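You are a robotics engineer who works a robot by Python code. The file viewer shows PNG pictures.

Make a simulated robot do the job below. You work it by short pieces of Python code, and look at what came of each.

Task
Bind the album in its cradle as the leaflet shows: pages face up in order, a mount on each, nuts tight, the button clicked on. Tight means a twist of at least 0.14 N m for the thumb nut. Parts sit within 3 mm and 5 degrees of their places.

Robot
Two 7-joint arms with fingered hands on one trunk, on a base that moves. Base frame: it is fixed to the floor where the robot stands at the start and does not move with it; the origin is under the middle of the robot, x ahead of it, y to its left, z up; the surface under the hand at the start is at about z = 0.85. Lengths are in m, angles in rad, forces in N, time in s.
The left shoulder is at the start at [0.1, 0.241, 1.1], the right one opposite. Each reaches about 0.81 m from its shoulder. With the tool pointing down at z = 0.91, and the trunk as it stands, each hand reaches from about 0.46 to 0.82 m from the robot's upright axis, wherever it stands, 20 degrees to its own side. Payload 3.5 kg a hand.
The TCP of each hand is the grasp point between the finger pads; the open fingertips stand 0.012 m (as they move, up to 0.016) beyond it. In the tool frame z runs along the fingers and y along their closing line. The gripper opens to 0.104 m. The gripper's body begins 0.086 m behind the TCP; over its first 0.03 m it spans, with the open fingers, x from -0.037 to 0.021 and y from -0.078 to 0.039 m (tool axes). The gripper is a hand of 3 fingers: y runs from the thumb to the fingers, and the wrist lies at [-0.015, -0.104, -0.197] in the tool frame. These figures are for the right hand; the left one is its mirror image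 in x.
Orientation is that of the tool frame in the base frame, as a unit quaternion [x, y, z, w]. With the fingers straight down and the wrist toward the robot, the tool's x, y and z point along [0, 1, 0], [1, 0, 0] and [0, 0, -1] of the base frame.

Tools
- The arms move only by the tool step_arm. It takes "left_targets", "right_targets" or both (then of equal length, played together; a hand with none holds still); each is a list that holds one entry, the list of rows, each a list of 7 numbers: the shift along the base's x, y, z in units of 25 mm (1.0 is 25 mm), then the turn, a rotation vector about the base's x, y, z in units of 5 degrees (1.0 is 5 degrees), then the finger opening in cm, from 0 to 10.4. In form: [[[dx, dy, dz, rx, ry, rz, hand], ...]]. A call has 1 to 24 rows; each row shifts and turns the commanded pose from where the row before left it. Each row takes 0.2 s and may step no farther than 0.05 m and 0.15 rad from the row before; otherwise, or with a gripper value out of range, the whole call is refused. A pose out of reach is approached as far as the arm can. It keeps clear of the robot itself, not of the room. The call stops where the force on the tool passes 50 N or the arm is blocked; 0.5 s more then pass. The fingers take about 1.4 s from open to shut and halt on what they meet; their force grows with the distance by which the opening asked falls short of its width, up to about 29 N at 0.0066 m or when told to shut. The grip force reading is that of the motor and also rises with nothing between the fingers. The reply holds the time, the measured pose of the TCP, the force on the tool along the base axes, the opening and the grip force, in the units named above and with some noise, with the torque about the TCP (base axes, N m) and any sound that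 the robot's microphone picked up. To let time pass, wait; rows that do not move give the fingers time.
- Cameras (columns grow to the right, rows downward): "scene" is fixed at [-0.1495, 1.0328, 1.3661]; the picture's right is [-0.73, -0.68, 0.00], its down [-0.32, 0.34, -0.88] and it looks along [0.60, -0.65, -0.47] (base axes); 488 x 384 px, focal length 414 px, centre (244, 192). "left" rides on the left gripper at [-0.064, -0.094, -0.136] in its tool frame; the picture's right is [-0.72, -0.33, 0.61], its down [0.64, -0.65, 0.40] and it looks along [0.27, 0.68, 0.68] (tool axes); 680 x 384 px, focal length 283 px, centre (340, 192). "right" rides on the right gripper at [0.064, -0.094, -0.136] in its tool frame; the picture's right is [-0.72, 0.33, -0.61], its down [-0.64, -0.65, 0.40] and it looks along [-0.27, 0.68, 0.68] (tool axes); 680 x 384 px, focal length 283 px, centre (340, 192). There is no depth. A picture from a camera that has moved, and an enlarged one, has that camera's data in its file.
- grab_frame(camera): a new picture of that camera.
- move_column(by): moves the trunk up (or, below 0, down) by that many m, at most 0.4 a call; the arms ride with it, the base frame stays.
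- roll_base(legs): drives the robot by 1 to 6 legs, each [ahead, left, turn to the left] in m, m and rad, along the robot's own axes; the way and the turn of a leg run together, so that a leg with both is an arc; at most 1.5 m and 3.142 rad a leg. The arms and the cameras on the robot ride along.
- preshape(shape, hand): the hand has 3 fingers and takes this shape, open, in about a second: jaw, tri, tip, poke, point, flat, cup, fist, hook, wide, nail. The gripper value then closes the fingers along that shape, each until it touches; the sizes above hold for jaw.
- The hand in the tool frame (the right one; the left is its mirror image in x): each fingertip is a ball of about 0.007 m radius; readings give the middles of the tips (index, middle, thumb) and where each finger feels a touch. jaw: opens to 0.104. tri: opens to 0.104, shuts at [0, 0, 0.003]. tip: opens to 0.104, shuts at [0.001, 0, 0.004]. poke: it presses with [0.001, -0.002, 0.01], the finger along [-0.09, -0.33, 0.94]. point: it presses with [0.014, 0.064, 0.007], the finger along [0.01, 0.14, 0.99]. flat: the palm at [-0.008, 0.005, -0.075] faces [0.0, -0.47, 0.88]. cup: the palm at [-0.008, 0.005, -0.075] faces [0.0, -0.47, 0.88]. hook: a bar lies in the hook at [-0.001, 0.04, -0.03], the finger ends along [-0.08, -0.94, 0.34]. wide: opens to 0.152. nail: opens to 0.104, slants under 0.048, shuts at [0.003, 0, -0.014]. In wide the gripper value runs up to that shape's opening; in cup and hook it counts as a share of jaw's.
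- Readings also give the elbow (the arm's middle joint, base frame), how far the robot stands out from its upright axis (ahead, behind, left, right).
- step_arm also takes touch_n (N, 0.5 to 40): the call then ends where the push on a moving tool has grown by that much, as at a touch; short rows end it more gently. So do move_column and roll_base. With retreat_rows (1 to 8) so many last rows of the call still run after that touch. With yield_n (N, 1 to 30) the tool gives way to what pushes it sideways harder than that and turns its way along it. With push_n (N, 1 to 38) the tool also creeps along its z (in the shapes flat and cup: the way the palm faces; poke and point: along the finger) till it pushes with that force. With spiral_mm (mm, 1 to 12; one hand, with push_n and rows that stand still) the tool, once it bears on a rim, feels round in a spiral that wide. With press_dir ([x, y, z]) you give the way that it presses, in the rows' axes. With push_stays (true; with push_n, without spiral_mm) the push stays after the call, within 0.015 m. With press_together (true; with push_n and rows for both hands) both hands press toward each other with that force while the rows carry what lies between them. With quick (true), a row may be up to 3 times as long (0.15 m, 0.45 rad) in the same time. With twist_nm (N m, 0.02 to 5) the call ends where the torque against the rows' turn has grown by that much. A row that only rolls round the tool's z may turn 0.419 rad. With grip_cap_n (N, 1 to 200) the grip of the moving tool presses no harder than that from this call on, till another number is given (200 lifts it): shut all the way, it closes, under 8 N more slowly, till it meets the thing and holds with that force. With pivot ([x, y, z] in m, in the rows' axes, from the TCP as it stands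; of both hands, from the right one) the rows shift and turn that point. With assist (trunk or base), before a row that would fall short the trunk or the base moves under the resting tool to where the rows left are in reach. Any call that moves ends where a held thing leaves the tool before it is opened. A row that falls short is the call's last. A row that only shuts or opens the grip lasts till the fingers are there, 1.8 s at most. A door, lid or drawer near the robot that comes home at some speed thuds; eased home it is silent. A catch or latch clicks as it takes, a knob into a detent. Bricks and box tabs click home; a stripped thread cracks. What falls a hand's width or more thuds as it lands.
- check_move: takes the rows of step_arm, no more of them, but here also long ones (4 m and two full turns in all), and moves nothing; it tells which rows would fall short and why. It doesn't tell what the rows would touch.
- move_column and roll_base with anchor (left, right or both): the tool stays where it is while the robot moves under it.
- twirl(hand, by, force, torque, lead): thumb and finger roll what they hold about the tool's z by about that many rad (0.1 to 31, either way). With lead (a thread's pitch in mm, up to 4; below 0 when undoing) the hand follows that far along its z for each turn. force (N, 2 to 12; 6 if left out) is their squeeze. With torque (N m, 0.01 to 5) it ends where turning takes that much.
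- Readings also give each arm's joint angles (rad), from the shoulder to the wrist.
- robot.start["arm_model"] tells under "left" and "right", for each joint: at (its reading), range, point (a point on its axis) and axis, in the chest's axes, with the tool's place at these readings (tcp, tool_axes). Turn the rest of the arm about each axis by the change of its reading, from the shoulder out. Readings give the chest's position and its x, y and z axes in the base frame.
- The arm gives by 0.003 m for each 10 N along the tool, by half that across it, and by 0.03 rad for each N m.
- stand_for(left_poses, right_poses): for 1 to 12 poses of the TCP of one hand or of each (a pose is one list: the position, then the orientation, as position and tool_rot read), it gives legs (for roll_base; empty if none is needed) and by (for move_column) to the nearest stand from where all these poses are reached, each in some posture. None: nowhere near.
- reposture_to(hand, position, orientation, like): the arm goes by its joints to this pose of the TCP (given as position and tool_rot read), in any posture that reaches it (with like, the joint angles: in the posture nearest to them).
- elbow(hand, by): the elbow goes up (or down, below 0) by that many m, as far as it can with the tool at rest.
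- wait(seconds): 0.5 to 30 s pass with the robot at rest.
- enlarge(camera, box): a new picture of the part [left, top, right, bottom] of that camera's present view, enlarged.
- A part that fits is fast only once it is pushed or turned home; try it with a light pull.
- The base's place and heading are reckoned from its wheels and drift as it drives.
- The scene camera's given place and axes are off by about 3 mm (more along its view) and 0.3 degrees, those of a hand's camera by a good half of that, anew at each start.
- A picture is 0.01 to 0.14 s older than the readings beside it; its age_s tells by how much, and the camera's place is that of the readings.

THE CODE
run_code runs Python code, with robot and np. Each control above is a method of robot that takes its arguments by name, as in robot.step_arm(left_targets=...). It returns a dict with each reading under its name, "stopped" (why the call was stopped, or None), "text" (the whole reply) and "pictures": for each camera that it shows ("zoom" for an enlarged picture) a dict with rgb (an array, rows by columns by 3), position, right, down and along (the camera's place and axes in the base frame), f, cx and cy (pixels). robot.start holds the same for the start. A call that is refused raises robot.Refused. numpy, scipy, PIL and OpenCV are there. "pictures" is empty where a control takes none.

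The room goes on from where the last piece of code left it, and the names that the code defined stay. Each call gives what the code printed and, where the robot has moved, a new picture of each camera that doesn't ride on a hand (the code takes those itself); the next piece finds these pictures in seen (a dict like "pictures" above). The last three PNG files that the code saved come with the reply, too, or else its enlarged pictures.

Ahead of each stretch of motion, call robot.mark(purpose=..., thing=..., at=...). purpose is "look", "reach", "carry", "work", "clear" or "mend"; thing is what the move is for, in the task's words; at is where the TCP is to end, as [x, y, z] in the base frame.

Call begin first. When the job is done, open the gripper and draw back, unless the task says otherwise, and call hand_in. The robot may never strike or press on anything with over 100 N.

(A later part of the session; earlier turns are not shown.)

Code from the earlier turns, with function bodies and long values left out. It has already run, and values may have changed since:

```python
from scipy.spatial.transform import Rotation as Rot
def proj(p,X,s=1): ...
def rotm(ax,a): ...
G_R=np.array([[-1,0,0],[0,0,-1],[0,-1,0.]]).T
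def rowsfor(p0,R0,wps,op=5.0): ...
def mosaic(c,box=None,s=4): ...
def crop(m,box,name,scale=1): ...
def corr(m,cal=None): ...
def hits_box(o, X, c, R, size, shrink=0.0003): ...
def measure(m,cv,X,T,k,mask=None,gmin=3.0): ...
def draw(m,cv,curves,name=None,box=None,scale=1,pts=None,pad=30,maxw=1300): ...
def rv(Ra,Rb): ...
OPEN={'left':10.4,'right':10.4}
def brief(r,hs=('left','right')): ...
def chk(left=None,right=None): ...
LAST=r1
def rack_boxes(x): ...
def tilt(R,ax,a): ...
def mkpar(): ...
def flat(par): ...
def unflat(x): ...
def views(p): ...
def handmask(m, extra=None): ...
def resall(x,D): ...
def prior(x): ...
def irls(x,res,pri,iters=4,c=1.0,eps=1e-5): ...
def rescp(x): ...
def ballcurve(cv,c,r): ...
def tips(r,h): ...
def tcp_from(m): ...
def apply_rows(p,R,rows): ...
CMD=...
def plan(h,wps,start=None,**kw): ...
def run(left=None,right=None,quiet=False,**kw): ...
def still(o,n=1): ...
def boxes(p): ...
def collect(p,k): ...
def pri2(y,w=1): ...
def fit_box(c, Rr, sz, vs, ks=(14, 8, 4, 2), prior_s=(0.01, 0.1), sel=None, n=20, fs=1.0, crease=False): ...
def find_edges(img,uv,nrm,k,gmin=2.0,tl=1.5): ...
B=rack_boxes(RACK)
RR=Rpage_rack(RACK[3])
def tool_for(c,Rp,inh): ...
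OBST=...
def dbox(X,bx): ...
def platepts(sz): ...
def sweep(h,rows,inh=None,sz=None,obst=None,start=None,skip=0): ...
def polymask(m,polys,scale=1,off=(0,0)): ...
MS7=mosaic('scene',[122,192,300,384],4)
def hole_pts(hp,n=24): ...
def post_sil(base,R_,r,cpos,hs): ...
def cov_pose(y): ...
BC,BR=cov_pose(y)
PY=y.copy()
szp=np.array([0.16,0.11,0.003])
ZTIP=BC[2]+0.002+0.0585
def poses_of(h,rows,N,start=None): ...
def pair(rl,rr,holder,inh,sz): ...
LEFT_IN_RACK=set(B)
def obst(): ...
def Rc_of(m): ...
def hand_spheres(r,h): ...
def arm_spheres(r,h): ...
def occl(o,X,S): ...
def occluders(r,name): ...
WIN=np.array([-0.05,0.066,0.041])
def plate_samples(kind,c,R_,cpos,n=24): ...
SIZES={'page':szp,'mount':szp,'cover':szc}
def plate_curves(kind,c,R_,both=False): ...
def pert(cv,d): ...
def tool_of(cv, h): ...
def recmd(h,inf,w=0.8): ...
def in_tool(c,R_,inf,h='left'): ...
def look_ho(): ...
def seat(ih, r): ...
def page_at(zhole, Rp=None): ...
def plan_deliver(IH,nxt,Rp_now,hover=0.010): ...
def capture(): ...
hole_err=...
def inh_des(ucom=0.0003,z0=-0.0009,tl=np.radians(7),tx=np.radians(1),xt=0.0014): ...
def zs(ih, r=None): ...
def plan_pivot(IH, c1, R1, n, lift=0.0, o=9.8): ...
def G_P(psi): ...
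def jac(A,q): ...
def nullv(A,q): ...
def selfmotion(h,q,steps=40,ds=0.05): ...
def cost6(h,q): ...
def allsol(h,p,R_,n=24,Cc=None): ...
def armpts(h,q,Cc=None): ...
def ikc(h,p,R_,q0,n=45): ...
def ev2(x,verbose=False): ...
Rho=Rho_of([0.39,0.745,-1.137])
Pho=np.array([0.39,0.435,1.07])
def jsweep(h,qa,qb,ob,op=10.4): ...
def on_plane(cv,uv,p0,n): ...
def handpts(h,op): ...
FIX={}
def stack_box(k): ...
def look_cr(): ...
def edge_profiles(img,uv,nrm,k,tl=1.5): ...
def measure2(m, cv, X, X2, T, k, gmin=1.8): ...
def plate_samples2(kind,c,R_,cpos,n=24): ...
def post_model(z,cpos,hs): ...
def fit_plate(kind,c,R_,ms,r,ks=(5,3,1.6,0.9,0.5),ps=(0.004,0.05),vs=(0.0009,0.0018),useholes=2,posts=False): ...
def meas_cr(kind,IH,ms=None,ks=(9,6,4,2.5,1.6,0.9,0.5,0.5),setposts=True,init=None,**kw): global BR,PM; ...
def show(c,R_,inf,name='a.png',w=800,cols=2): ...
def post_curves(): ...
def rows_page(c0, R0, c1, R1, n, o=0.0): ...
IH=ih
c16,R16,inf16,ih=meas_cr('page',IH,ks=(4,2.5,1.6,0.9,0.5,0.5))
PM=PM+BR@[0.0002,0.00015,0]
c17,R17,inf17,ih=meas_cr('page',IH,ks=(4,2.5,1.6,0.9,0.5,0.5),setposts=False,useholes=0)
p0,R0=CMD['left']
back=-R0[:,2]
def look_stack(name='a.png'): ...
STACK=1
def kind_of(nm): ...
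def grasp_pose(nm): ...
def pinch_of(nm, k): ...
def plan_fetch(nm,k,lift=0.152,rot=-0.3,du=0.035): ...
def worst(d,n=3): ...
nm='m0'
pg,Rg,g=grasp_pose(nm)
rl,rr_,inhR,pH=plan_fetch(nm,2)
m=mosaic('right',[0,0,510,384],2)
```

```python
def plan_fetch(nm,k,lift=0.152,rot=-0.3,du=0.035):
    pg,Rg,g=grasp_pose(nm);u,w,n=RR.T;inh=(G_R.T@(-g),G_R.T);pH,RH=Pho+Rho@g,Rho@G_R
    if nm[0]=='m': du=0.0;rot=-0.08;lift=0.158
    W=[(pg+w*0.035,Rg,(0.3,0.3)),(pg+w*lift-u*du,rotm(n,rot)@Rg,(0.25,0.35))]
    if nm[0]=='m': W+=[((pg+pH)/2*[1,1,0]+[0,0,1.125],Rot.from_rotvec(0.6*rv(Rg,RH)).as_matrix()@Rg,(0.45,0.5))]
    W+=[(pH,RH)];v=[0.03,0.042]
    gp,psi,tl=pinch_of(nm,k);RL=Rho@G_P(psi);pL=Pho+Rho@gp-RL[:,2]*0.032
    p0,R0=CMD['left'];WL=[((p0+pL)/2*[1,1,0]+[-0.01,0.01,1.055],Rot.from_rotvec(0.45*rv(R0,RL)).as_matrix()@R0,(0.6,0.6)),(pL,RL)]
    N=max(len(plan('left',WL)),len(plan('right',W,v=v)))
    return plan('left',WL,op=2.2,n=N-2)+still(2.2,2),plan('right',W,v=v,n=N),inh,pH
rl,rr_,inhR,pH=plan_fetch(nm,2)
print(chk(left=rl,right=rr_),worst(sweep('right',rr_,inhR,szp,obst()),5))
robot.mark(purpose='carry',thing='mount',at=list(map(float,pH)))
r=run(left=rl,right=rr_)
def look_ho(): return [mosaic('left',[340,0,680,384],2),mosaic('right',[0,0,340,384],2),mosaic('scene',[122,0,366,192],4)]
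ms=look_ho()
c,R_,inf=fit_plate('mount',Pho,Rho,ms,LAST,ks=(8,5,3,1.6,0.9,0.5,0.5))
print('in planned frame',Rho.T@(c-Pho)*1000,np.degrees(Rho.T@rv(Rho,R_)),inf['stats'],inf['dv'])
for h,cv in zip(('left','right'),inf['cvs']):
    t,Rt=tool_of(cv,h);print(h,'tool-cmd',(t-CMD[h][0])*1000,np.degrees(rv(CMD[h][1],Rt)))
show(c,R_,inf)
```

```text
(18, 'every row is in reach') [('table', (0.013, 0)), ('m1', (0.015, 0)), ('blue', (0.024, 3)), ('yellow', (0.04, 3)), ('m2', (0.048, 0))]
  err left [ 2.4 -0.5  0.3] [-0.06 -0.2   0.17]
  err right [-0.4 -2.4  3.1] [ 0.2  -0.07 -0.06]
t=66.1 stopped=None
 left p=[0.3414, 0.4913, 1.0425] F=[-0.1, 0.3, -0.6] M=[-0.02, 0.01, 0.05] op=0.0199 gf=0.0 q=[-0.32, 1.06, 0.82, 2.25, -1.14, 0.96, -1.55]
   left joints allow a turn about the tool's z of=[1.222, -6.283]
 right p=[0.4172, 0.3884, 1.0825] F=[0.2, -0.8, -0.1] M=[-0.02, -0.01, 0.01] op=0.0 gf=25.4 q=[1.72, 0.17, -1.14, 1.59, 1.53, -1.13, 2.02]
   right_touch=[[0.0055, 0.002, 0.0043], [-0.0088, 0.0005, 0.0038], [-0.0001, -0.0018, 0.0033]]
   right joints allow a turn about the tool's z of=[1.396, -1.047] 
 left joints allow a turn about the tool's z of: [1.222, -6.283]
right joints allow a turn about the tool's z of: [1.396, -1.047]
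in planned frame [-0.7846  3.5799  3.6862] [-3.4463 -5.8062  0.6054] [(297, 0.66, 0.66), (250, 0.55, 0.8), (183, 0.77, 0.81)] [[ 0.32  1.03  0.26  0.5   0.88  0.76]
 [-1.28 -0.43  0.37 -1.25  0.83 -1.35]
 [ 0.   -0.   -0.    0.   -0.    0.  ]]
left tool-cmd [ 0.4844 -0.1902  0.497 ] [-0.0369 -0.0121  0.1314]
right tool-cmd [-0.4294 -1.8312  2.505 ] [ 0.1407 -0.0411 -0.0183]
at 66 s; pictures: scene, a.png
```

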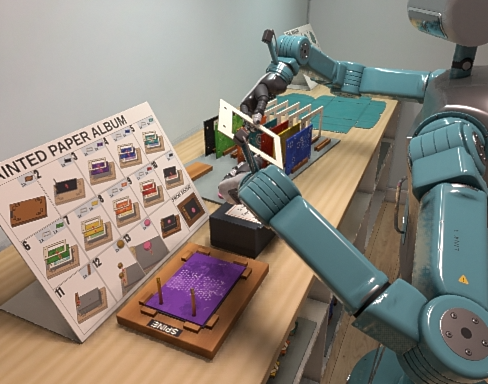

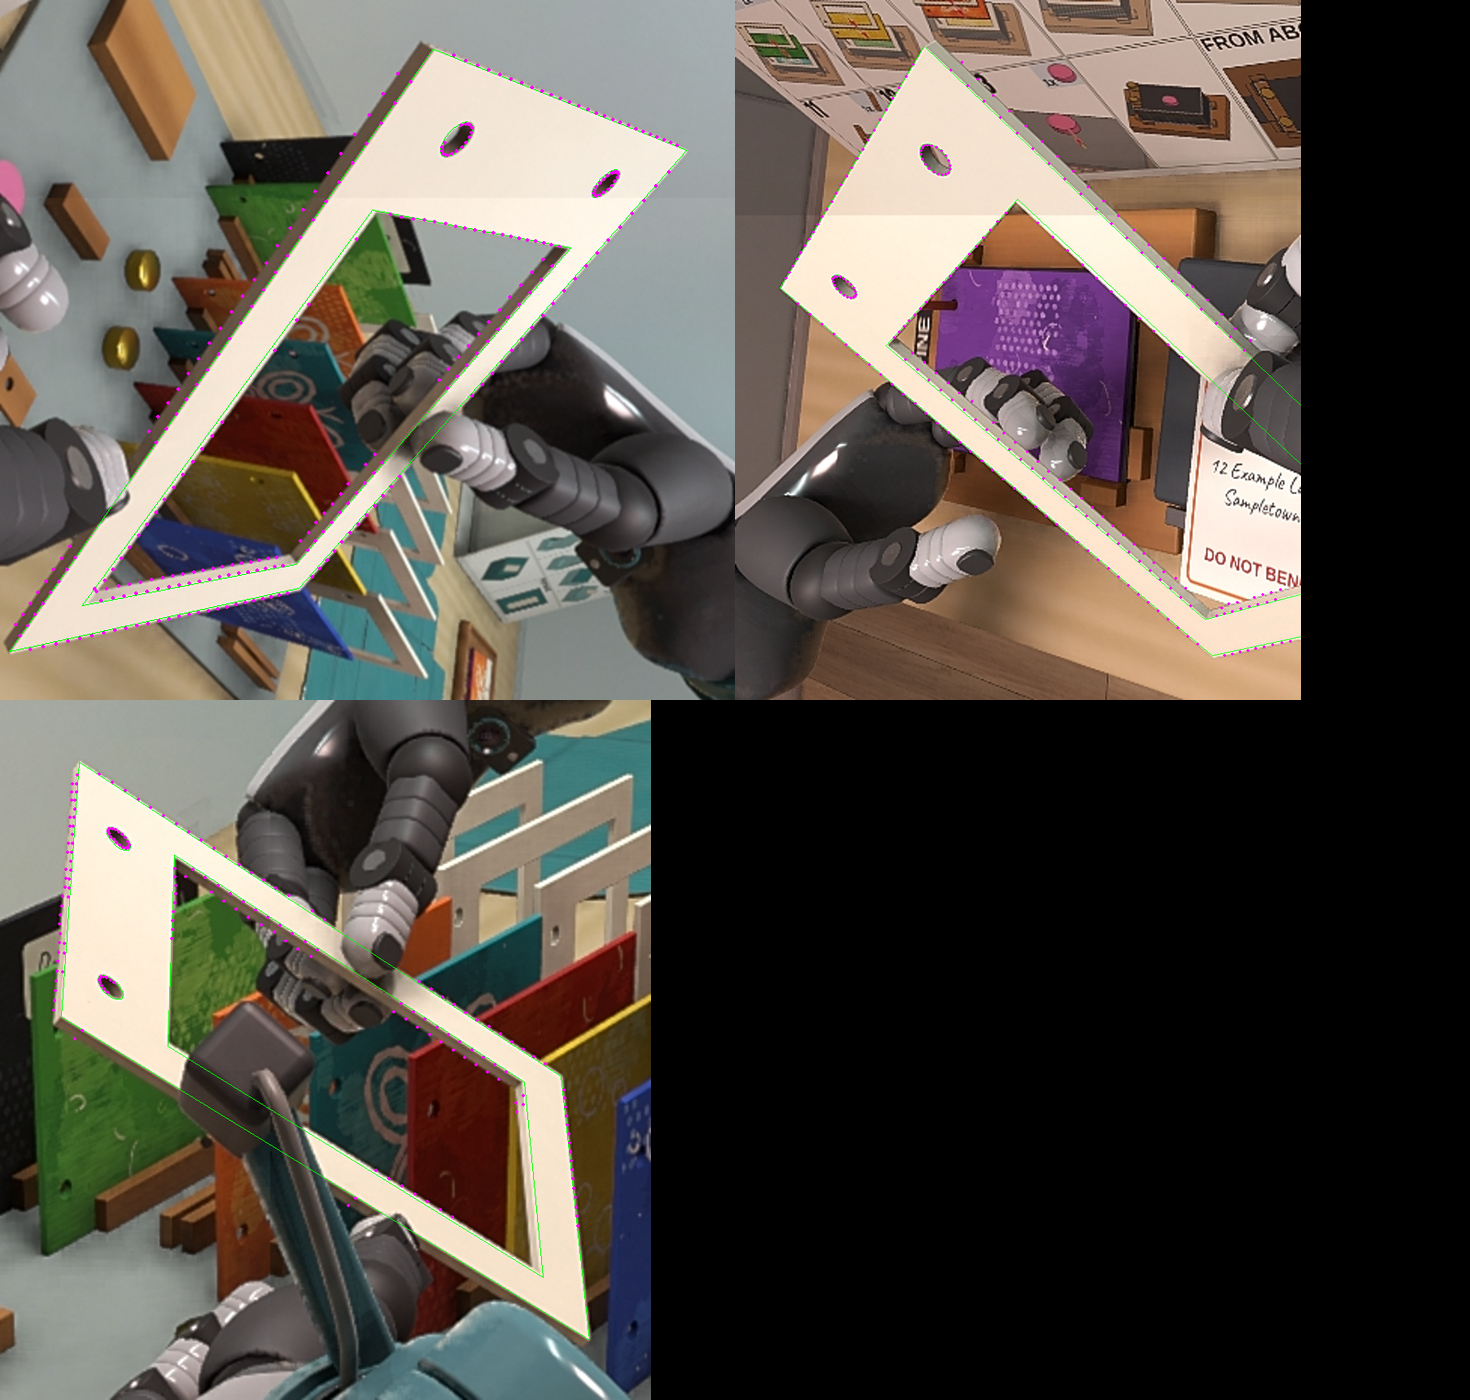

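```python
def edge_resid(c,R_,inf):
    out={}
    for cv,d in zip(inf['cvs'],inf['D']):
        P,uv,nr,_,lab=d
        for key,sel,ax in [('u-',(lab==0)&(P[:,0]<-0.079),0),('u+',(lab==0)&(P[:,0]>0.079),0),('w-',(lab==0)&(P[:,1]<-0.054),1),('w+',(lab==0)&(P[:,1]>0.054),1),('W0',(lab==2)&np.isclose(P[:,0],WIN[0]),0),('W1',(lab==2)&np.isclose(P[:,0],WIN[1]),0),('W-',(lab==2)&np.isclose(P[:,1],-WIN[2]),1),('W+',(lab==2)&np.isclose(P[:,1],WIN[2]),1)]:
            if sel.sum()>3:
                X=c+P[sel]@R_.T;u0=proj(cv,X);g=((proj(cv,X+1e-4*R_[:,ax])-u0)*nr[sel]).sum(1)/0.1
                out.setdefault(key,[]).append(round(float(np.median(((uv[sel]-u0)*nr[sel]).sum(1)/g)),2))
    return out
for it in range(3):
    c,R_,inf=fit_plate('mount',c,R_,ms,LAST,ks=(3,2,1.5,1.2));e=edge_resid(c,R_,inf);print(inf['stats'],e)
    WIN=WIN+np.array([np.mean(e['W0'])-np.mean(e['u-'])*0,np.mean(e['W1']),(np.mean(e['W+'])-np.mean(e['W-']))/2])/1000;print(WIN)
c,R_,inf=fit_plate('mount',c,R_,ms,LAST,ks=(1.6,0.9,0.5));print(inf['stats'],Rho.T@(c-Pho)*1000,np.degrees(Rho.T@rv(Rho,R_)),inf['dv'])
ih=in_tool(c,R_,inf,'right');print('right tcp in mount',-ih[1].T@ih[0]*1000)
```

```text
[(307, 0.74, 0.63), (250, 0.56, 0.8), (185, 0.78, 0.8)] {'u-': [-0.01, -0.02, -0.3], 'u+': [1.11, 0.82, 0.47], 'w-': [-0.14, -0.66, -0.27], 'w+': [1.12, 0.14, 1.13], 'W0': [0.07, 0.05, 0.22], 'W1': [-0.66, -0.45, -1.03], 'W-': [1.63, 0.93, 1.79], 'W+': [-0.9, -1.21, -0.95]}
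[-0.0499  0.0653  0.0398]
[(314, 0.39, 0.95), (249, 0.34, 0.97), (187, 0.44, 0.95)] {'u-': [0.03, 0.03, -0.25], 'u+': [0.48, 0.2, 0.28], 'w-': [-0.14, -0.17, -0.54], 'w+': [0.3, 0.14, 0.48], 'W0': [-0.08, -0.07, 0.13], 'W1': [-0.46, -0.27, -0.44], 'W-': [0.28, 0.2, 0.08], 'W+': [-0.39, 0.07, -0.29]}
[-0.0499  0.0649  0.0396]
[(311, 0.29, 0.95), (250, 0.27, 0.96), (192, 0.35, 0.97)] {'u-': [0.03, 0.04, -0.25], 'u+': [0.26, -0.0, 0.21], 'w-': [-0.09, -0.1, -0.56], 'w+': [0.17, 0.1, 0.37], 'W0': [-0.11, -0.09, 0.11], 'W1': [-0.21, -0.07, -0.11], 'W-': [0.1, 0.06, -0.15], 'W+': [-0.27, 0.26, -0.19]}
[-0.0499  0.0648  0.0395]
[(310, 0.27, 0.96), (250, 0.26, 0.96), (200, 0.32, 0.96)] [-0.8918  3.8114  3.8364] [-3.3355 -5.8885  0.5901] [[ 0.78  0.57  0.21  0.24  0.63  1.31]
 [-1.62  0.05  0.26 -1.68 -0.72 -2.49]
 [ 0.   -0.   -0.    0.    0.    0.  ]]
right tcp in mount [10.84   49.5633  0.1863]
at 66 s; pictures: none, as the robot has not moved
```

```python
WIN=np.array([-0.0499,0.0648,0.0397])
def pinch_of(nm,k):
    kd=kind_of(nm)
    if kd=='mount':
        u,psi=(0.015,20) if k<=10 else (0.04,25)
        psi=np.radians(psi);w=-0.0475-(0.004*np.cos(psi)-0.002*np.sin(psi))
    else:
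        u,psi=(0.03,30) if k<=13 else (0.05,35);psi=np.radians(psi);w=-SIZES[kd][1]/2+0.0065
    return np.array([u,w,0]),psi,np.radians(6 if k<=12 else (7.5 if k<=14 else 8.5))
def good(inf,n=None,th=0.85): return min(s[2] for s in inf['stats'][:len(inf['ms'])] if s[0]>25)>=th
def word(nm): return 'mount' if nm[0]=='m' else ('front cover' if nm=='black' else nm+' page')
def take_over(nm,k,c,R_,inf):
    kd=kind_of(nm);gp,psi,tl=pinch_of(nm,k)
    t,Rt=tool_of(inf['cvs'][0],'left');off=0.5*(t-CMD['left'][0])
    RL=R_@G_P(psi);pL=c+R_@gp-off
    robot.mark(purpose='reach',thing=word(nm),at=list(map(float,pL)))
    r=run(left=plan('left',[(pL-RL[:,2]*0.02,RL,(0.5,0.4)),(pL,RL)],v=0.012)+still(2.2),quiet=True)
    assert not r['stopped']
    c,R_,inf=fit_plate(kd,c,R_,look_ho(),LAST,ks=(4,2.5,1.6,0.9,0.5));ih=in_tool(c,R_,inf);e=-ih[1].T@ih[0]-gp
    print('round it: tcp error in plate',np.round(e*1000,1),inf['stats']);assert good(inf)
    if abs(e[1])>(0.0018 if kd=='mount' else 0.003) or abs(e[2])>0.003:
        e[0]=0;p0,R0=CMD['left'];r=run(left=rowsfor(p0,R0,[(p0-R_@e,R0)],2.2),quiet=True)
    r=run(left=still(0.0),quiet=True);print('left touch',r.get('left_touch'),r['left_finger_force'],r['left_mean force'])
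    assert not r['stopped'] and len(r.get('left_touch') or [])==3
    r=run(right=still(1.6),quiet=True)
    c,R_,inf=fit_plate(kd,c,R_,look_ho(),LAST,ks=(9,6,4,2.5,1.6,0.9,0.5));ih=in_tool(c,R_,inf)
    print('held by left: tcp in plate',np.round(-ih[1].T@ih[0]*1000,1),'turn',np.round(np.degrees(rv(G_P(psi).T,ih[1])),1),inf['stats'],r.get('left_touch'),r['right_opening'])
    return c,R_,inf,ih
c,R_,inf,IH=take_over(nm,2,c,R_,inf);show(c,R_,inf)
```

```text
round it: tcp error in plate [-0.8 -1.4  1.7] [(251, 0.35, 0.94), (256, 0.32, 0.97), (130, 0.45, 0.9)]
left touch [[-0.0082, 0.003, 0.0037], [0.0115, 0.0026, 0.0039], [0.0002, -0.0003, 0.003]] 25.4 [-0.03, -0.13, 0.09]
held by left: tcp in plate [ 14.4 -51.2   1. ] turn [ 0.5  0.9 -1. ] [(274, 0.36, 0.97), (242, 0.29, 0.96), (113, 0.4, 0.92)] [[-0.0049, 0.0026, 0.0042], [0.0095, 0.003, 0.0038], [0.0004, 0.0011, 0.0031]] 0.0152
at 70 s; pictures: scene, a.png
```

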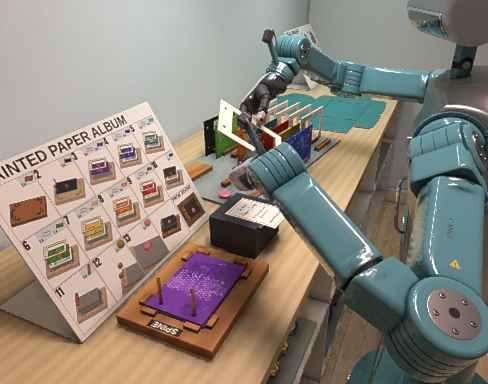

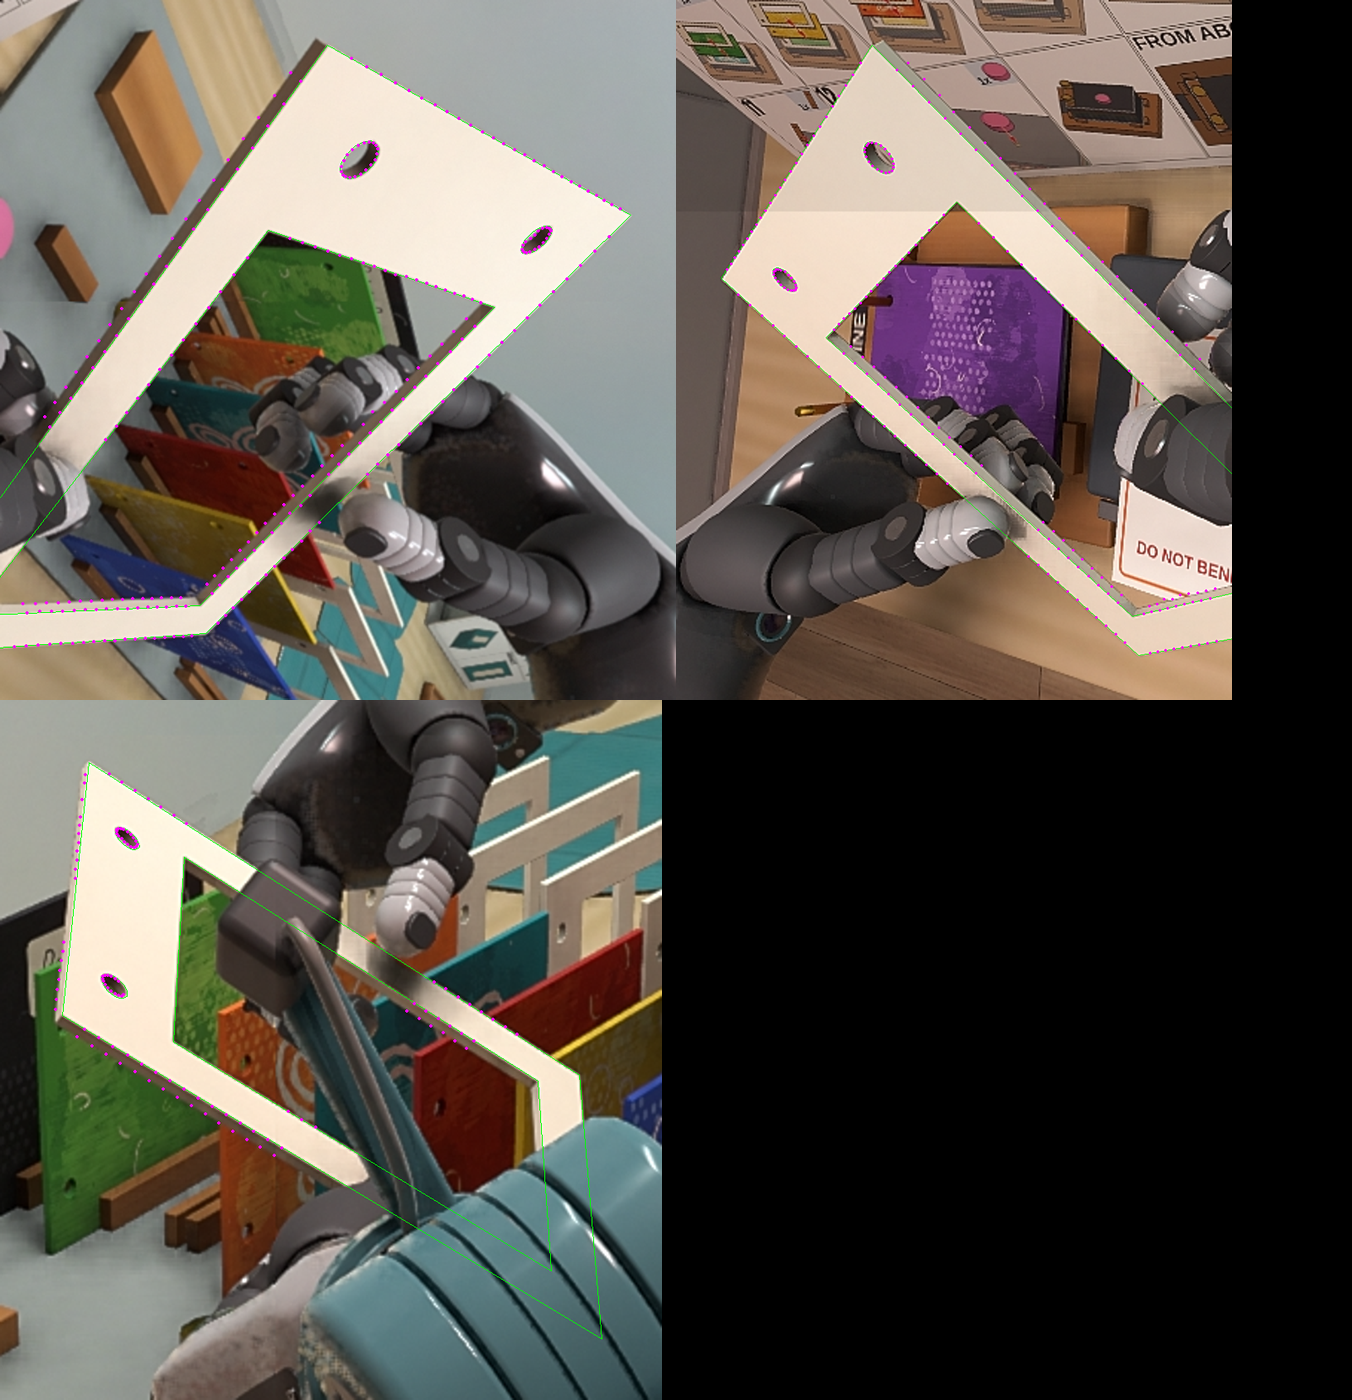

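```python
PM0=BC+cov_pose(PY)[1]@[PY[3],0,0];BR0=cov_pose(PY)[1]
def fit_tips(m,pm,Rr,zt,free_z=False,rt=0.0019,draw_to=None):
    cs=corr(m);y=np.zeros(4);a=np.linspace(0,2*np.pi,20,endpoint=False);hs=np.linspace(min(0.003*STACK+0.004,0.048),0.054,12)
    def model(y):
        R2=Rr@rotm([0,0,1],y[2]);X=[];T=[]
        for s in(1,-1):
            b=pm+Rr@[y[0],y[1],0]+R2@[0,s*0.032,0.002];x_,t_=post_sil(b,R2,0.00295,cs['position'],hs)
            X+=[x_,np.c_[b[0]+rt*np.cos(a),b[1]+rt*np.sin(a),np.full(20,zt+y[3])]];T+=[t_,np.c_[-np.sin(a),np.cos(a),0*a]]
        return np.vstack(X),np.vstack(T)
    sg=np.array([1e-6,1e-6,1e-6,0.002]) if free_z else np.array([0.001,0.001,0.01,1e-7])
    for k in(4,3,2,2):
        X,T=model(y);uv,nr,ok=measure(m,cs,X,T,k,gmin=2.0)
        y,rr,cov=irls(y,lambda y:((proj(cs,model(y)[0])-uv)*nr).sum(1)[ok],lambda y:y/sg,iters=2,c=0.6,eps=1e-8)
    if draw_to: draw(m,cs,[x[None] for x in model(y)[0][::4]],draw_to,pts=uv[ok],scale=6)
    return y,np.median(np.abs(rr)),np.sqrt(np.diag(cov))
STACK=0;y,e,sd=fit_tips(MS7,PM0,BR0,ZTIP,True);print('ref',y*1000,e,sd*1000);ZT_IMG=ZTIP+y[3];STACK=1
def update_posts(draw_to=None):
    global PM,BR
    m=mosaic('scene',[122,250,244,346],4);y,e,sd=fit_tips(m,PM,BR,ZT_IMG,draw_to=draw_to)
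    if e<0.6 and np.abs(y[:2]).max()<0.0025: PM=PM+BR@[y[0],y[1],0];BR=BR@rotm([0,0,1],y[2])
    print('posts vs first place',np.round(BR0.T@(PM-PM0)*1000,2),np.round(np.degrees(rv(BR0,BR)[2]),2),'step',np.round(y[:3]*1000,2),round(e,2),np.round(sd[:2]*1000,2));return m
m=update_posts('b.png')
def page_over(zh,tl): return page_at(zh,rotm(BR[:,1],-tl)@BR)
def posts_obst(): return {'post%d'%s:(PM+BR@[0,s*0.032,0.031],BR,np.array([0.006,0.006,0.059])) for s in(1,-1)}
def plan_deliver(nm,k,IH,nxt,Rp_now,hover=0.011):
    tl=pinch_of(nm,k)[2];ph,Rh=tool_for(*page_over(ZTIP+hover,tl),IH);p0,R0=CMD['left']
    WL=[(ph+[0.014,-0.03,0.06],Rot.from_rotvec(0.15*rv(Rh,R0)).as_matrix()@Rh,(0.45,0.65)),(ph,Rh)]
    OPEN['left']=0.0;rl=plan('left',WL,v=[0.042,0.022],delay=1)+still(0.0)
    p0,R0=CMD['right'];OPEN['right']=1.6;W=[(p0+Rp_now[:,1]*0.05,R0,(0.35,0.2))]
    if nxt:
        pg,Rg,g=grasp_pose(nxt);W+=[(pg+[0,0,0.10],rotm(RR[:,2],-0.15)@Rg,(0.35,0.6)),(pg+[0,0,0.03],Rg)]
    rr=plan('right',W,v=[0.03,0.042,0.025])
    return rl,rr,ph
rl,rr_,ph=plan_deliver(nm,2,IH,'blue',R_)
print(len(rl),len(rr_),chk(left=rl,right=rr_));print(pair(rl,rr_,'left',IH,szp));print(worst(sweep('left',rl,IH,szp,{**OBST,**posts_obst()}),5),worst(sweep('right',rr_,obst=obst())))
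```

```text
ref [ 0.     -0.      0.     -0.1133] 0.2453670984234712 [0.001  0.001  0.001  0.1108]
posts vs first place [-0.47 -0.38  0.  ] -0.15 step [-0.14 -0.44 -3.58] 0.45 [0.12 0.1 ]
15 14 (15, 'every row is in reach')
('hands', array([0.093, 0.128, 0.166, 0.211, 0.256, 0.301, 0.346, 0.392, 0.438, 0.469, 0.486, 0.494, 0.494, 0.494, 0.494]), 'page', array([0.005, 0.036, 0.07 , 0.104, 0.146, 0.194, 0.246, 0.3  , 0.356, 0.409, 0.436, 0.447, 0.447, 0.447, 0.447]))
[('post1', (0.01, 13)), ('post-1', (0.01, 13)), ('cradle', (0.033, 14)), ('table', (0.05, 13)), ('box', (0.057, 5))] [('blue', (0.015, 13)), ('yellow', (0.018, 13)), ('red', (0.048, 13))]
at 70 s; pictures: scene, b.png
```

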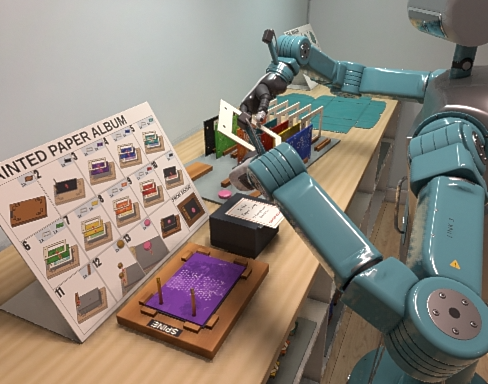

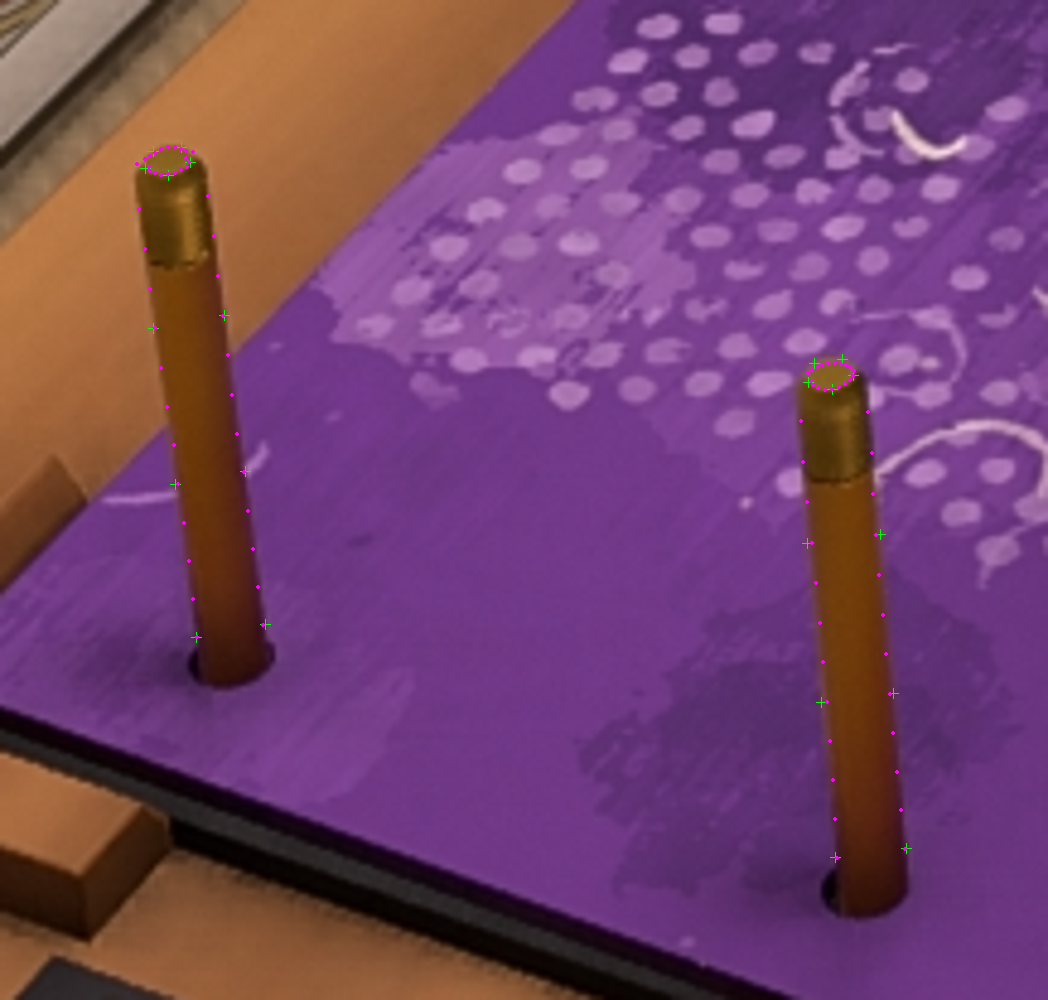

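```python
import inspect
PSIG=[0.0002,0.0002,0.002]
def fit_plate(kind,c,R_,ms,r,ks=(5,3,1.6,0.9,0.5),ps=(0.004,0.05),vs=(0.0009,0.0018),useholes=2,posts=False):
    cv0=[corr(m) for m in ms];S=[occluders(r,m['name']) for m in ms];nv=len(ms);y=np.zeros(9+6*nv)
    sig=np.r_[[ps[0]]*3,[ps[1]]*3,np.concatenate([[1e-6]*6 if m['name']=='scene' else [vs[0]]*3+[vs[1]]*3 for m in ms]),PSIG]
    hs=np.linspace(min(0.003*STACK+0.004,0.046),0.054,12)
    def un(y): return c+y[:3],Rot.from_rotvec(y[3:6]).as_matrix()@R_,[pert(cv,y[6+6*i:12+6*i]) for i,cv in enumerate(cv0)]
    for it,k in enumerate(ks):
        cc,RR_,cvs=un(y);Dd=[];Dp=[]
        for m,cv,s in zip(ms,cvs,S):
            P,T,Wl,lab=plate_samples2(kind,cc,RR_,cv['position']);P2=P*[1,1,-1];X=cc+P@RR_.T;X2=cc+P2@RR_.T;X2[~Wl]=np.nan
            pxmm=cv['f']/((cc-cv['position'])@cv['along'])/1000
            nr,uv,ok,uv2,ok2,thin=measure2(m,cv,X,X2,T@RR_.T,max(k*pxmm,2.0));vis=~occl(cv['position'],X,s)
            if k>useholes: vis&=lab!=1
            ok&=vis;ok2&=vis;P=P.copy();P[thin,2]=0
            Dd.append((np.vstack([P[ok],P2[ok2]]),np.vstack([uv[ok],uv2[ok2]]),np.vstack([nr[ok],nr[ok2]]),max(1.0,k*pxmm/4),np.r_[lab[ok],lab[ok2]]))
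            if posts:
                Xp,Tp,_,_=post_model(y[-3:],cv['position'],hs);u3,n3,ok3=measure(m,cv,Xp,Tp,max(min(k,1.8)*pxmm,2.0),gmin=2.5)
                ok3&=~occl(cv['position'],Xp,s)&~hits_box(cv['position'],Xp,cc,RR_,SIZES[kind]+0.004);Dp.append((u3,n3,ok3))
        def res(y):
            cc,RR_,cvs=un(y);o=[((proj(cv,cc+d[0]@RR_.T)-d[1])*d[2]).sum(1)/d[3] for cv,d in zip(cvs,Dd)]
            o+=[((proj(cv,post_model(y[-3:],cv['position'],hs)[0])-d[0])*d[1]).sum(1)[d[2]]/dd[3] for cv,d,dd in zip(cvs,Dp,Dd)]
            return np.concatenate(o)
        y,rr,cov=irls(y,res,lambda y:y/sig,iters=2,c=1.0,eps=1e-7)
    cc,RR_,cvs=un(y);i=0;st_=[]
    for n_ in [len(d[0]) for d in Dd]+[int(d[2].sum()) for d in Dp]:
        e=np.abs(rr[i:i+n_]);i+=n_;st_.append((n_,round(float(np.median(e)),2) if n_ else 0,round(float(np.mean(e<1)),2) if n_ else 0))
    _,_,pm,Rm=post_model(y[-3:],cvs[0]['position'],hs)
    return cc,RR_,dict(cvs=cvs,D=Dd,Dp=Dp,stats=st_,dv=np.round(y[6:-3].reshape(-1,6)*1000,2),sd=np.sqrt(np.diag(cov))[:6],ms=ms,kind=kind,pz=y[-3:],pm=pm,Rm=Rm)
robot.mark(purpose='carry',thing='mount',at=list(map(float,ph-[0,0,0.025])))
r=run(left=rl,right=rr_)
c,R_,inf,ih=meas_cr('mount',IH,setposts=False,ks=(7,5,3,1.6,0.9,0.5,0.5));show(c,R_,inf)
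```

```text
err left [ 1.9  0.7 -1.8] [-0.05 -0.07  0.37]
  err right [ 0.  -0.4  1.6] [0.24 0.1  0.46]
t=73.4 stopped=None
 left p=[0.2605, 0.6417, 0.9538] F=[0.5, 0.4, -0.2] M=[0.03, -0.03, 0.0] op=0.0001 gf=25.0 q=[-0.69, 0.68, 1.18, 2.35, -1.54, 1.06, -0.32]
   left_touch=[[-0.0044, 0.0028, 0.0046], [0.009, 0.0014, 0.0038], [0.0006, -0.0004, 0.0032]]
   left joints allow a turn about the tool's z of=[0.349, -4.712]
 right p=[0.4949, 0.0979, 0.993] F=[0.2, 0.6, -0.5] M=[0.0, 0.02, -0.01] op=0.0153 gf=0.1 q=[1.93, 0.71, -1.39, 2.23, 1.17, -1.72, 1.53]
   right joints allow a turn about the tool's z of=[2.094, -4.014] 
 left joints allow a turn about the tool's z of: [0.349, -4.712]
right joints allow a turn about the tool's z of: [2.094, -4.014]
tcp in page [ 14.6 -51.3   1.1] turn in hand [ 0.21  0.14 -1.18] [(268, 0.28, 0.92), (336, 0.24, 0.99), (18, 0.53, 0.72), (38, 0.77, 0.74)] 
 tool-cmd [2.  2.6 0.6] posts moved [ 0.04 -0.01  0.03] 
 holes [[-2.15, 2.5, 9.7], [-1.95, 2.5, 9.82]] tilt [-0.1  -7.19  0.19]
at 73 s; pictures: scene, a.png
```

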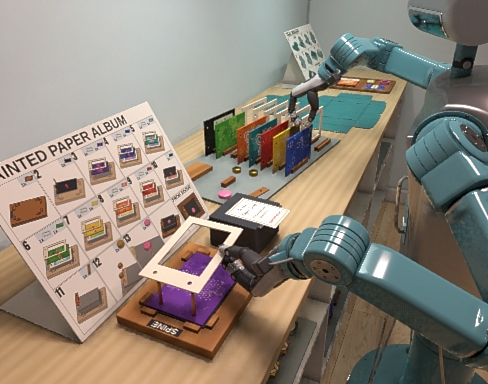

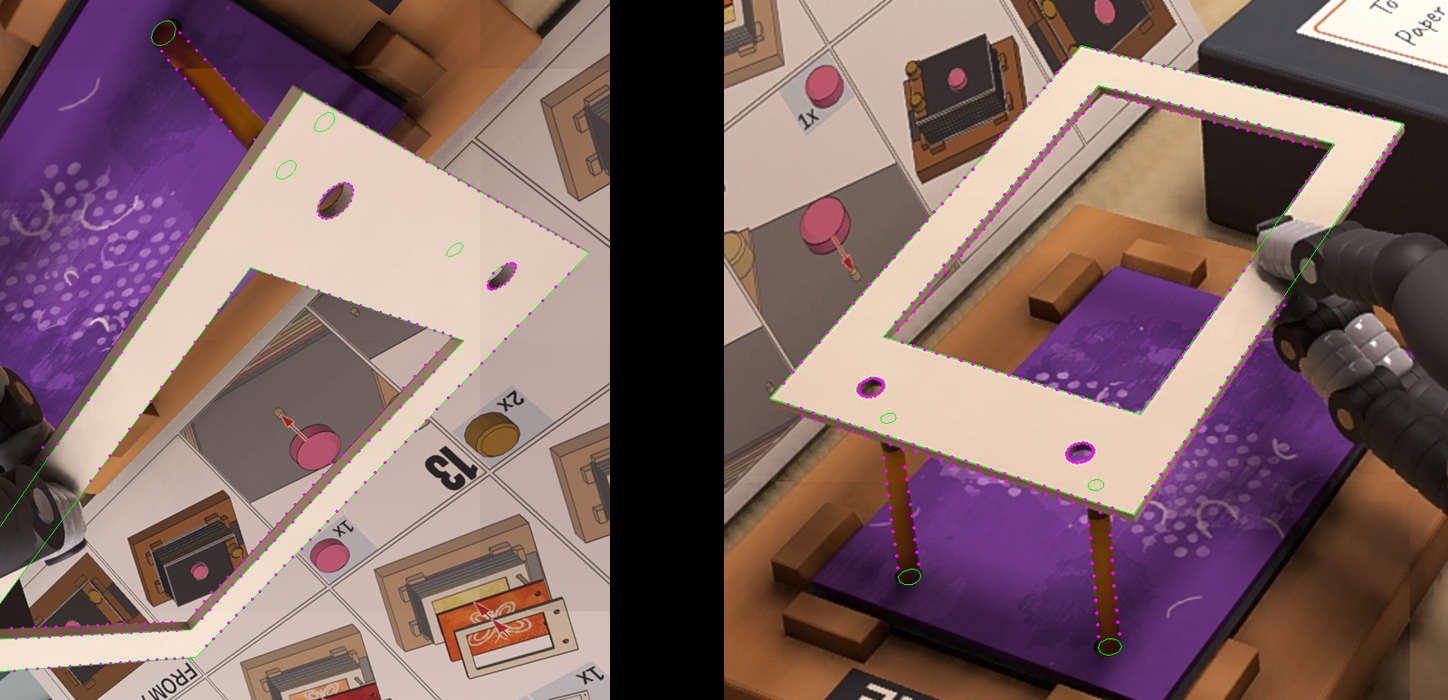

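```python
MOVES=[]
def aim(c,R_,zh,tl):
    # keep the plate's present tilt unless it is far from the wanted one; remove its yaw
    t=BR.T@rv(BR,R_);tx=t[0] if abs(t[0])<0.015 else 0.0;ty=t[1] if abs(t[1]+tl)<0.025 else -tl
    tz=t[2] if abs(t[2])<0.004 else 0.0
    return page_at(zh,Rot.from_rotvec(BR@[tx,ty,tz]).as_matrix()@BR)
def low_obst(): return {'cradle':OBST['cradle'],'table':OBST['table'],'box':OBST['box'],'blk1':FIX['blk1'],'blk-1':FIX['blk-1'],'stack':stack_box(STACK)}
def room_below(t,Rt,op):
    P,rad=handpts('left',op);X=t+P@Rt.T
    for d in np.arange(0,0.06,0.0005):
        if min((dbox(X-[0,0,d],b)-rad).min() for b in low_obst().values())<0.002: return d
    return 0.06
def thread(nm,k,c,R_,inf,ih,tol=0.75):
    kd=kind_of(nm);tl=pinch_of(nm,k)[2];half=SIZES[kd][2]/2
    for it in range(4):
        he=hole_err(c,R_)
        if np.hypot(he[:,0],he[:,1]).max()<(tol+0.35 if it else tol) and he[:,2].max()<9: break
        assert it<3,'not lined up'
        z=ZTIP+half+0.0035
        if he[:,2].min()<7: z=ZTIP+he[:,2].mean()/1000
        rows=rows_page(c,R_,*aim(c,R_,z,tl),2 if it==0 else 1)+still(0.0)
        r=run(left=rows,quiet=True);assert not r['stopped']
        c,R_,inf,ih=meas_cr(kd,ih,setposts=False,ks=(4,2.5,1.6,0.9,0.5,0.5));assert good(inf)
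        MOVES.append((nm,'fix',he.mean(0),hole_err(c,R_).mean(0),(z-ZTIP)*1000))
    he=hole_err(c,R_);t,Rt=tool_of(inf['cvs'][0],'left');room=room_below(t,Rt,0.0)
    z0=he[:,2].mean()/1000;dz=min(z0+half+0.005,room);n=int(np.ceil(dz/0.0042))
    rows=rows_page(c,R_,*aim(c,R_,ZTIP+z0-dz/n,tl if False else -(BR.T@rv(BR,R_))[1]),1)+[[0,0,-dz/n/0.025,0,0,0,0.0]]*(n-1)
    r=run(left=rows,touch_n=3,quiet=True);print('thread',round(dz*1000,1),'room',room,r['stopped'],r['left_contact_force'])
    c,R_,inf,ih=meas_cr(kd,ih,setposts=False,ks=(5,3,1.6,0.9,0.5,0.5),useholes=0)
    MOVES.append((nm,'thread',he.mean(0),hole_err(c,R_).mean(0),-dz*1000))
    return c,R_,inf,ih
c,R_,inf,ih=thread(nm,2,c,R_,inf,ih);show(c,R_,inf)
```

```text
tcp in page [ 14.6 -51.3   1. ] turn in hand [ 0.01  0.   -0.02] [(269, 0.3, 0.93), (335, 0.25, 0.99), (14, 0.25, 0.86), (38, 0.84, 0.82)] 
 tool-cmd [0.9 1.4 0.9] posts moved [-0.02 -0.05 -0.31] 
 holes [[0.77, -1.37, 5.06], [0.93, -1.37, 5.28]] tilt [-0.19 -7.2   0.15]
tcp in page [ 14.6 -51.3   1. ] turn in hand [-0.01 -0.01  0.  ] [(273, 0.29, 0.92), (340, 0.24, 0.99), (14, 0.24, 0.79), (38, 0.83, 0.79)] 
 tool-cmd [0.5 0.8 0.9] posts moved [-0.01 -0.05 -0.3 ] 
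 holes [[0.39, -0.52, 5.15], [0.52, -0.52, 5.36]] tilt [-0.19 -7.18  0.13]
thread 11.8 room 0.0275 None [1.3, 0.0, 0.8]
tcp in page [ 14.6 -51.3   1. ] turn in hand [ 0.02  0.05 -0.06] [(226, 0.29, 0.94), (292, 0.21, 1.0), (10, 0.08, 0.9), (26, 0.72, 0.85)] 
 tool-cmd [0.4 1.3 2.1] posts moved [ 0.05 -0.04  0.1 ] 
 holes [[-0.35, 0.26, -5.33], [-0.38, 0.26, -5.19]] tilt [-0.13 -7.21 -0.02]
at 76 s; pictures: scene, a.png
```

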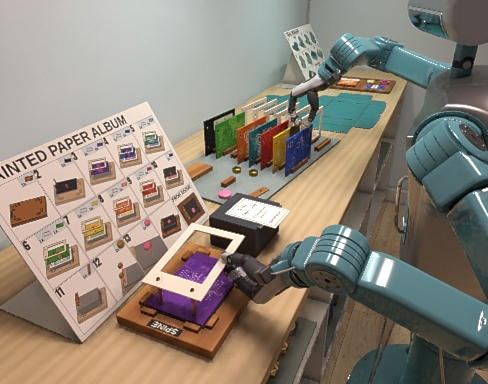

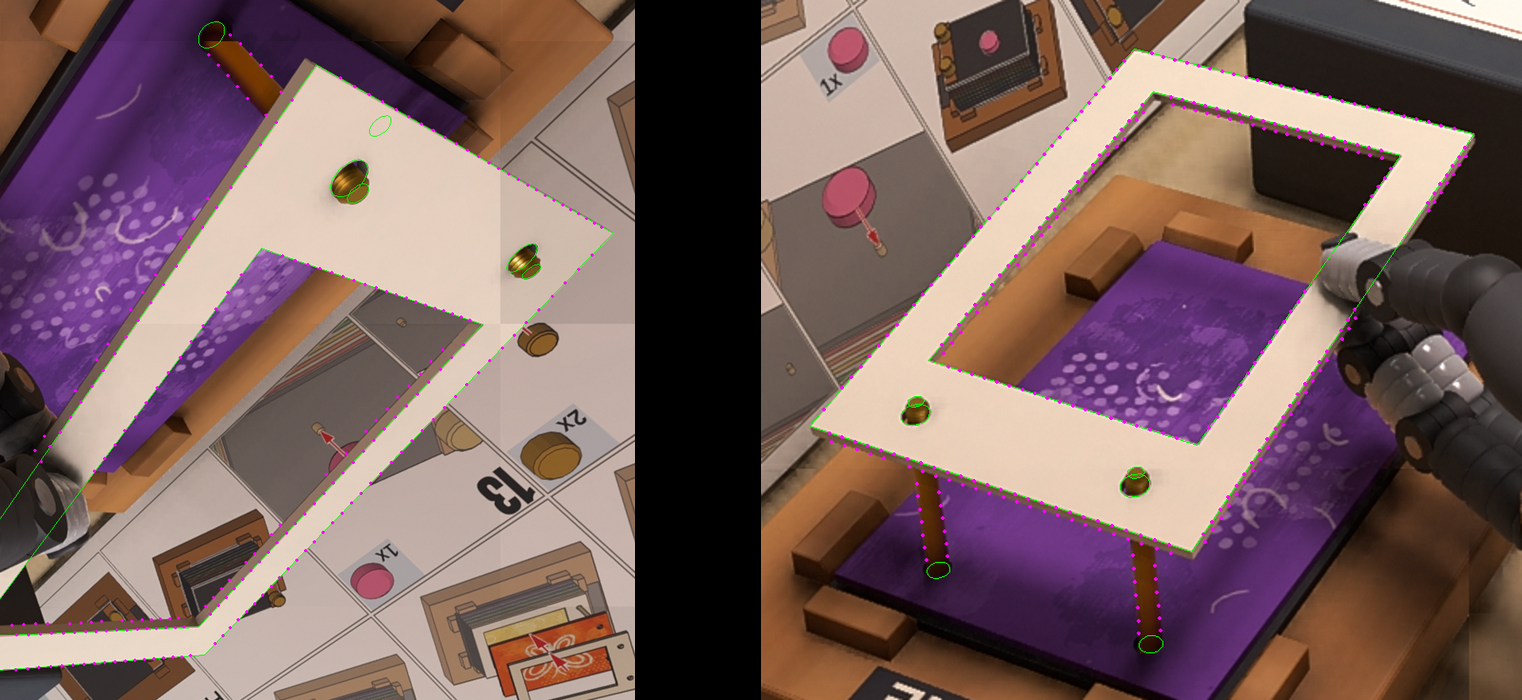

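```python
def grasp_pose(nm):
    c,Rr,sz=B[nm];g=np.array([-0.003,0.0515,0]) if nm[0]=='m' else np.array([0.01,sz[1]/2-0.006,0])
    if nm in('black','green'): g[0]=0.025
    if nm in('m0','m1','blue'): g[0]=0.01
    return c+Rr@g,Rr@G_R,g
def release(nm,k,c,R_,inf,nxt):
    global STACK
    he=hole_err(c,R_);assert np.hypot(he[:,0],he[:,1]).max()<1.5 and he[:,2].max()<-1.0,'not threaded'
    t,Rt=tool_of(inf['cvs'][0],'left');room=room_below(t,Rt,1.2)
    spine=(c+R_@[-SIZES[kind_of(nm)][0]/2,0,-0.002])[2]-(BC[2]+0.002+0.003*STACK)-0.003
    d=max(0,min(room,spine));p0,R0=CMD['left'];back=-R0[:,2];n=int(np.ceil(d/0.007)) if d>0.0015 else 0
    rl=[[0,0,-d/n/0.025,0,0,0,0.0] for i in range(n)];p1=p0-[0,0,d if n else 0];OPEN['left']=1.2
    up=0.003 if room<0.0005 else 0.0
    rl+=[[0,0,up/0.025,0,0,0,1.2]]+still(1.2,1);p1=p1+[0,0,up]
    pe=p1+back*0.04+[0,0,0.022];rl+=plan('left',[(p1+back*0.024+[0,0,0.001],R0),(pe,R0)],start=(p1,R0),v=0.02)
    rr=None
    if nxt:
        pg,Rg,g=grasp_pose(nxt);rr=plan('right',[(pg,Rg)],v=0.01)
    robot.mark(purpose='clear',thing=word(nm),at=list(map(float,pe)))
    print('lowered by',round(d*1000,1),chk(left=rl,right=rr)[1])
    r=run(left=rl,right=rr,quiet=True);assert not r['stopped']
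    STACK+=1
    m=mosaic('scene',[122,192,300,384],4);zc=BC[2]+0.002+0.003*(STACK-1)+SIZES[kind_of(nm)][2]/2
    c,R_,inf=fit_plate(kind_of(nm),*page_at(zc),[m],LAST,ks=(3,2,1.2,0.7),ps=(0.002,0.02),useholes=0)
    print('lies at',np.round(BR.T@(c-page_at(zc)[0])*1000,1),np.round(np.degrees(BR.T@rv(BR,R_)),1),inf['stats'])
    draw(m,corr(m),plate_curves(kind_of(nm),*page_at(zc))[:1]+post_curves(),'s.png',box=[50,120,620,600],scale=1.8)
release(nm,2,c,R_,inf,'blue')
m=mosaic('right',[0,0,510,384],2);draw(m,corr(m),plate_curves('page',*B['blue'][:2]),'a.png',scale=1.2)
```

```text
lowered by 14.5 every row is in reach
lies at [-1.1 -1.7  1.1] [ 0.1 -0.  -0.9] [(300, 0.16, 1.0)]
at 79 s; pictures: scene, s.png, a.png
```

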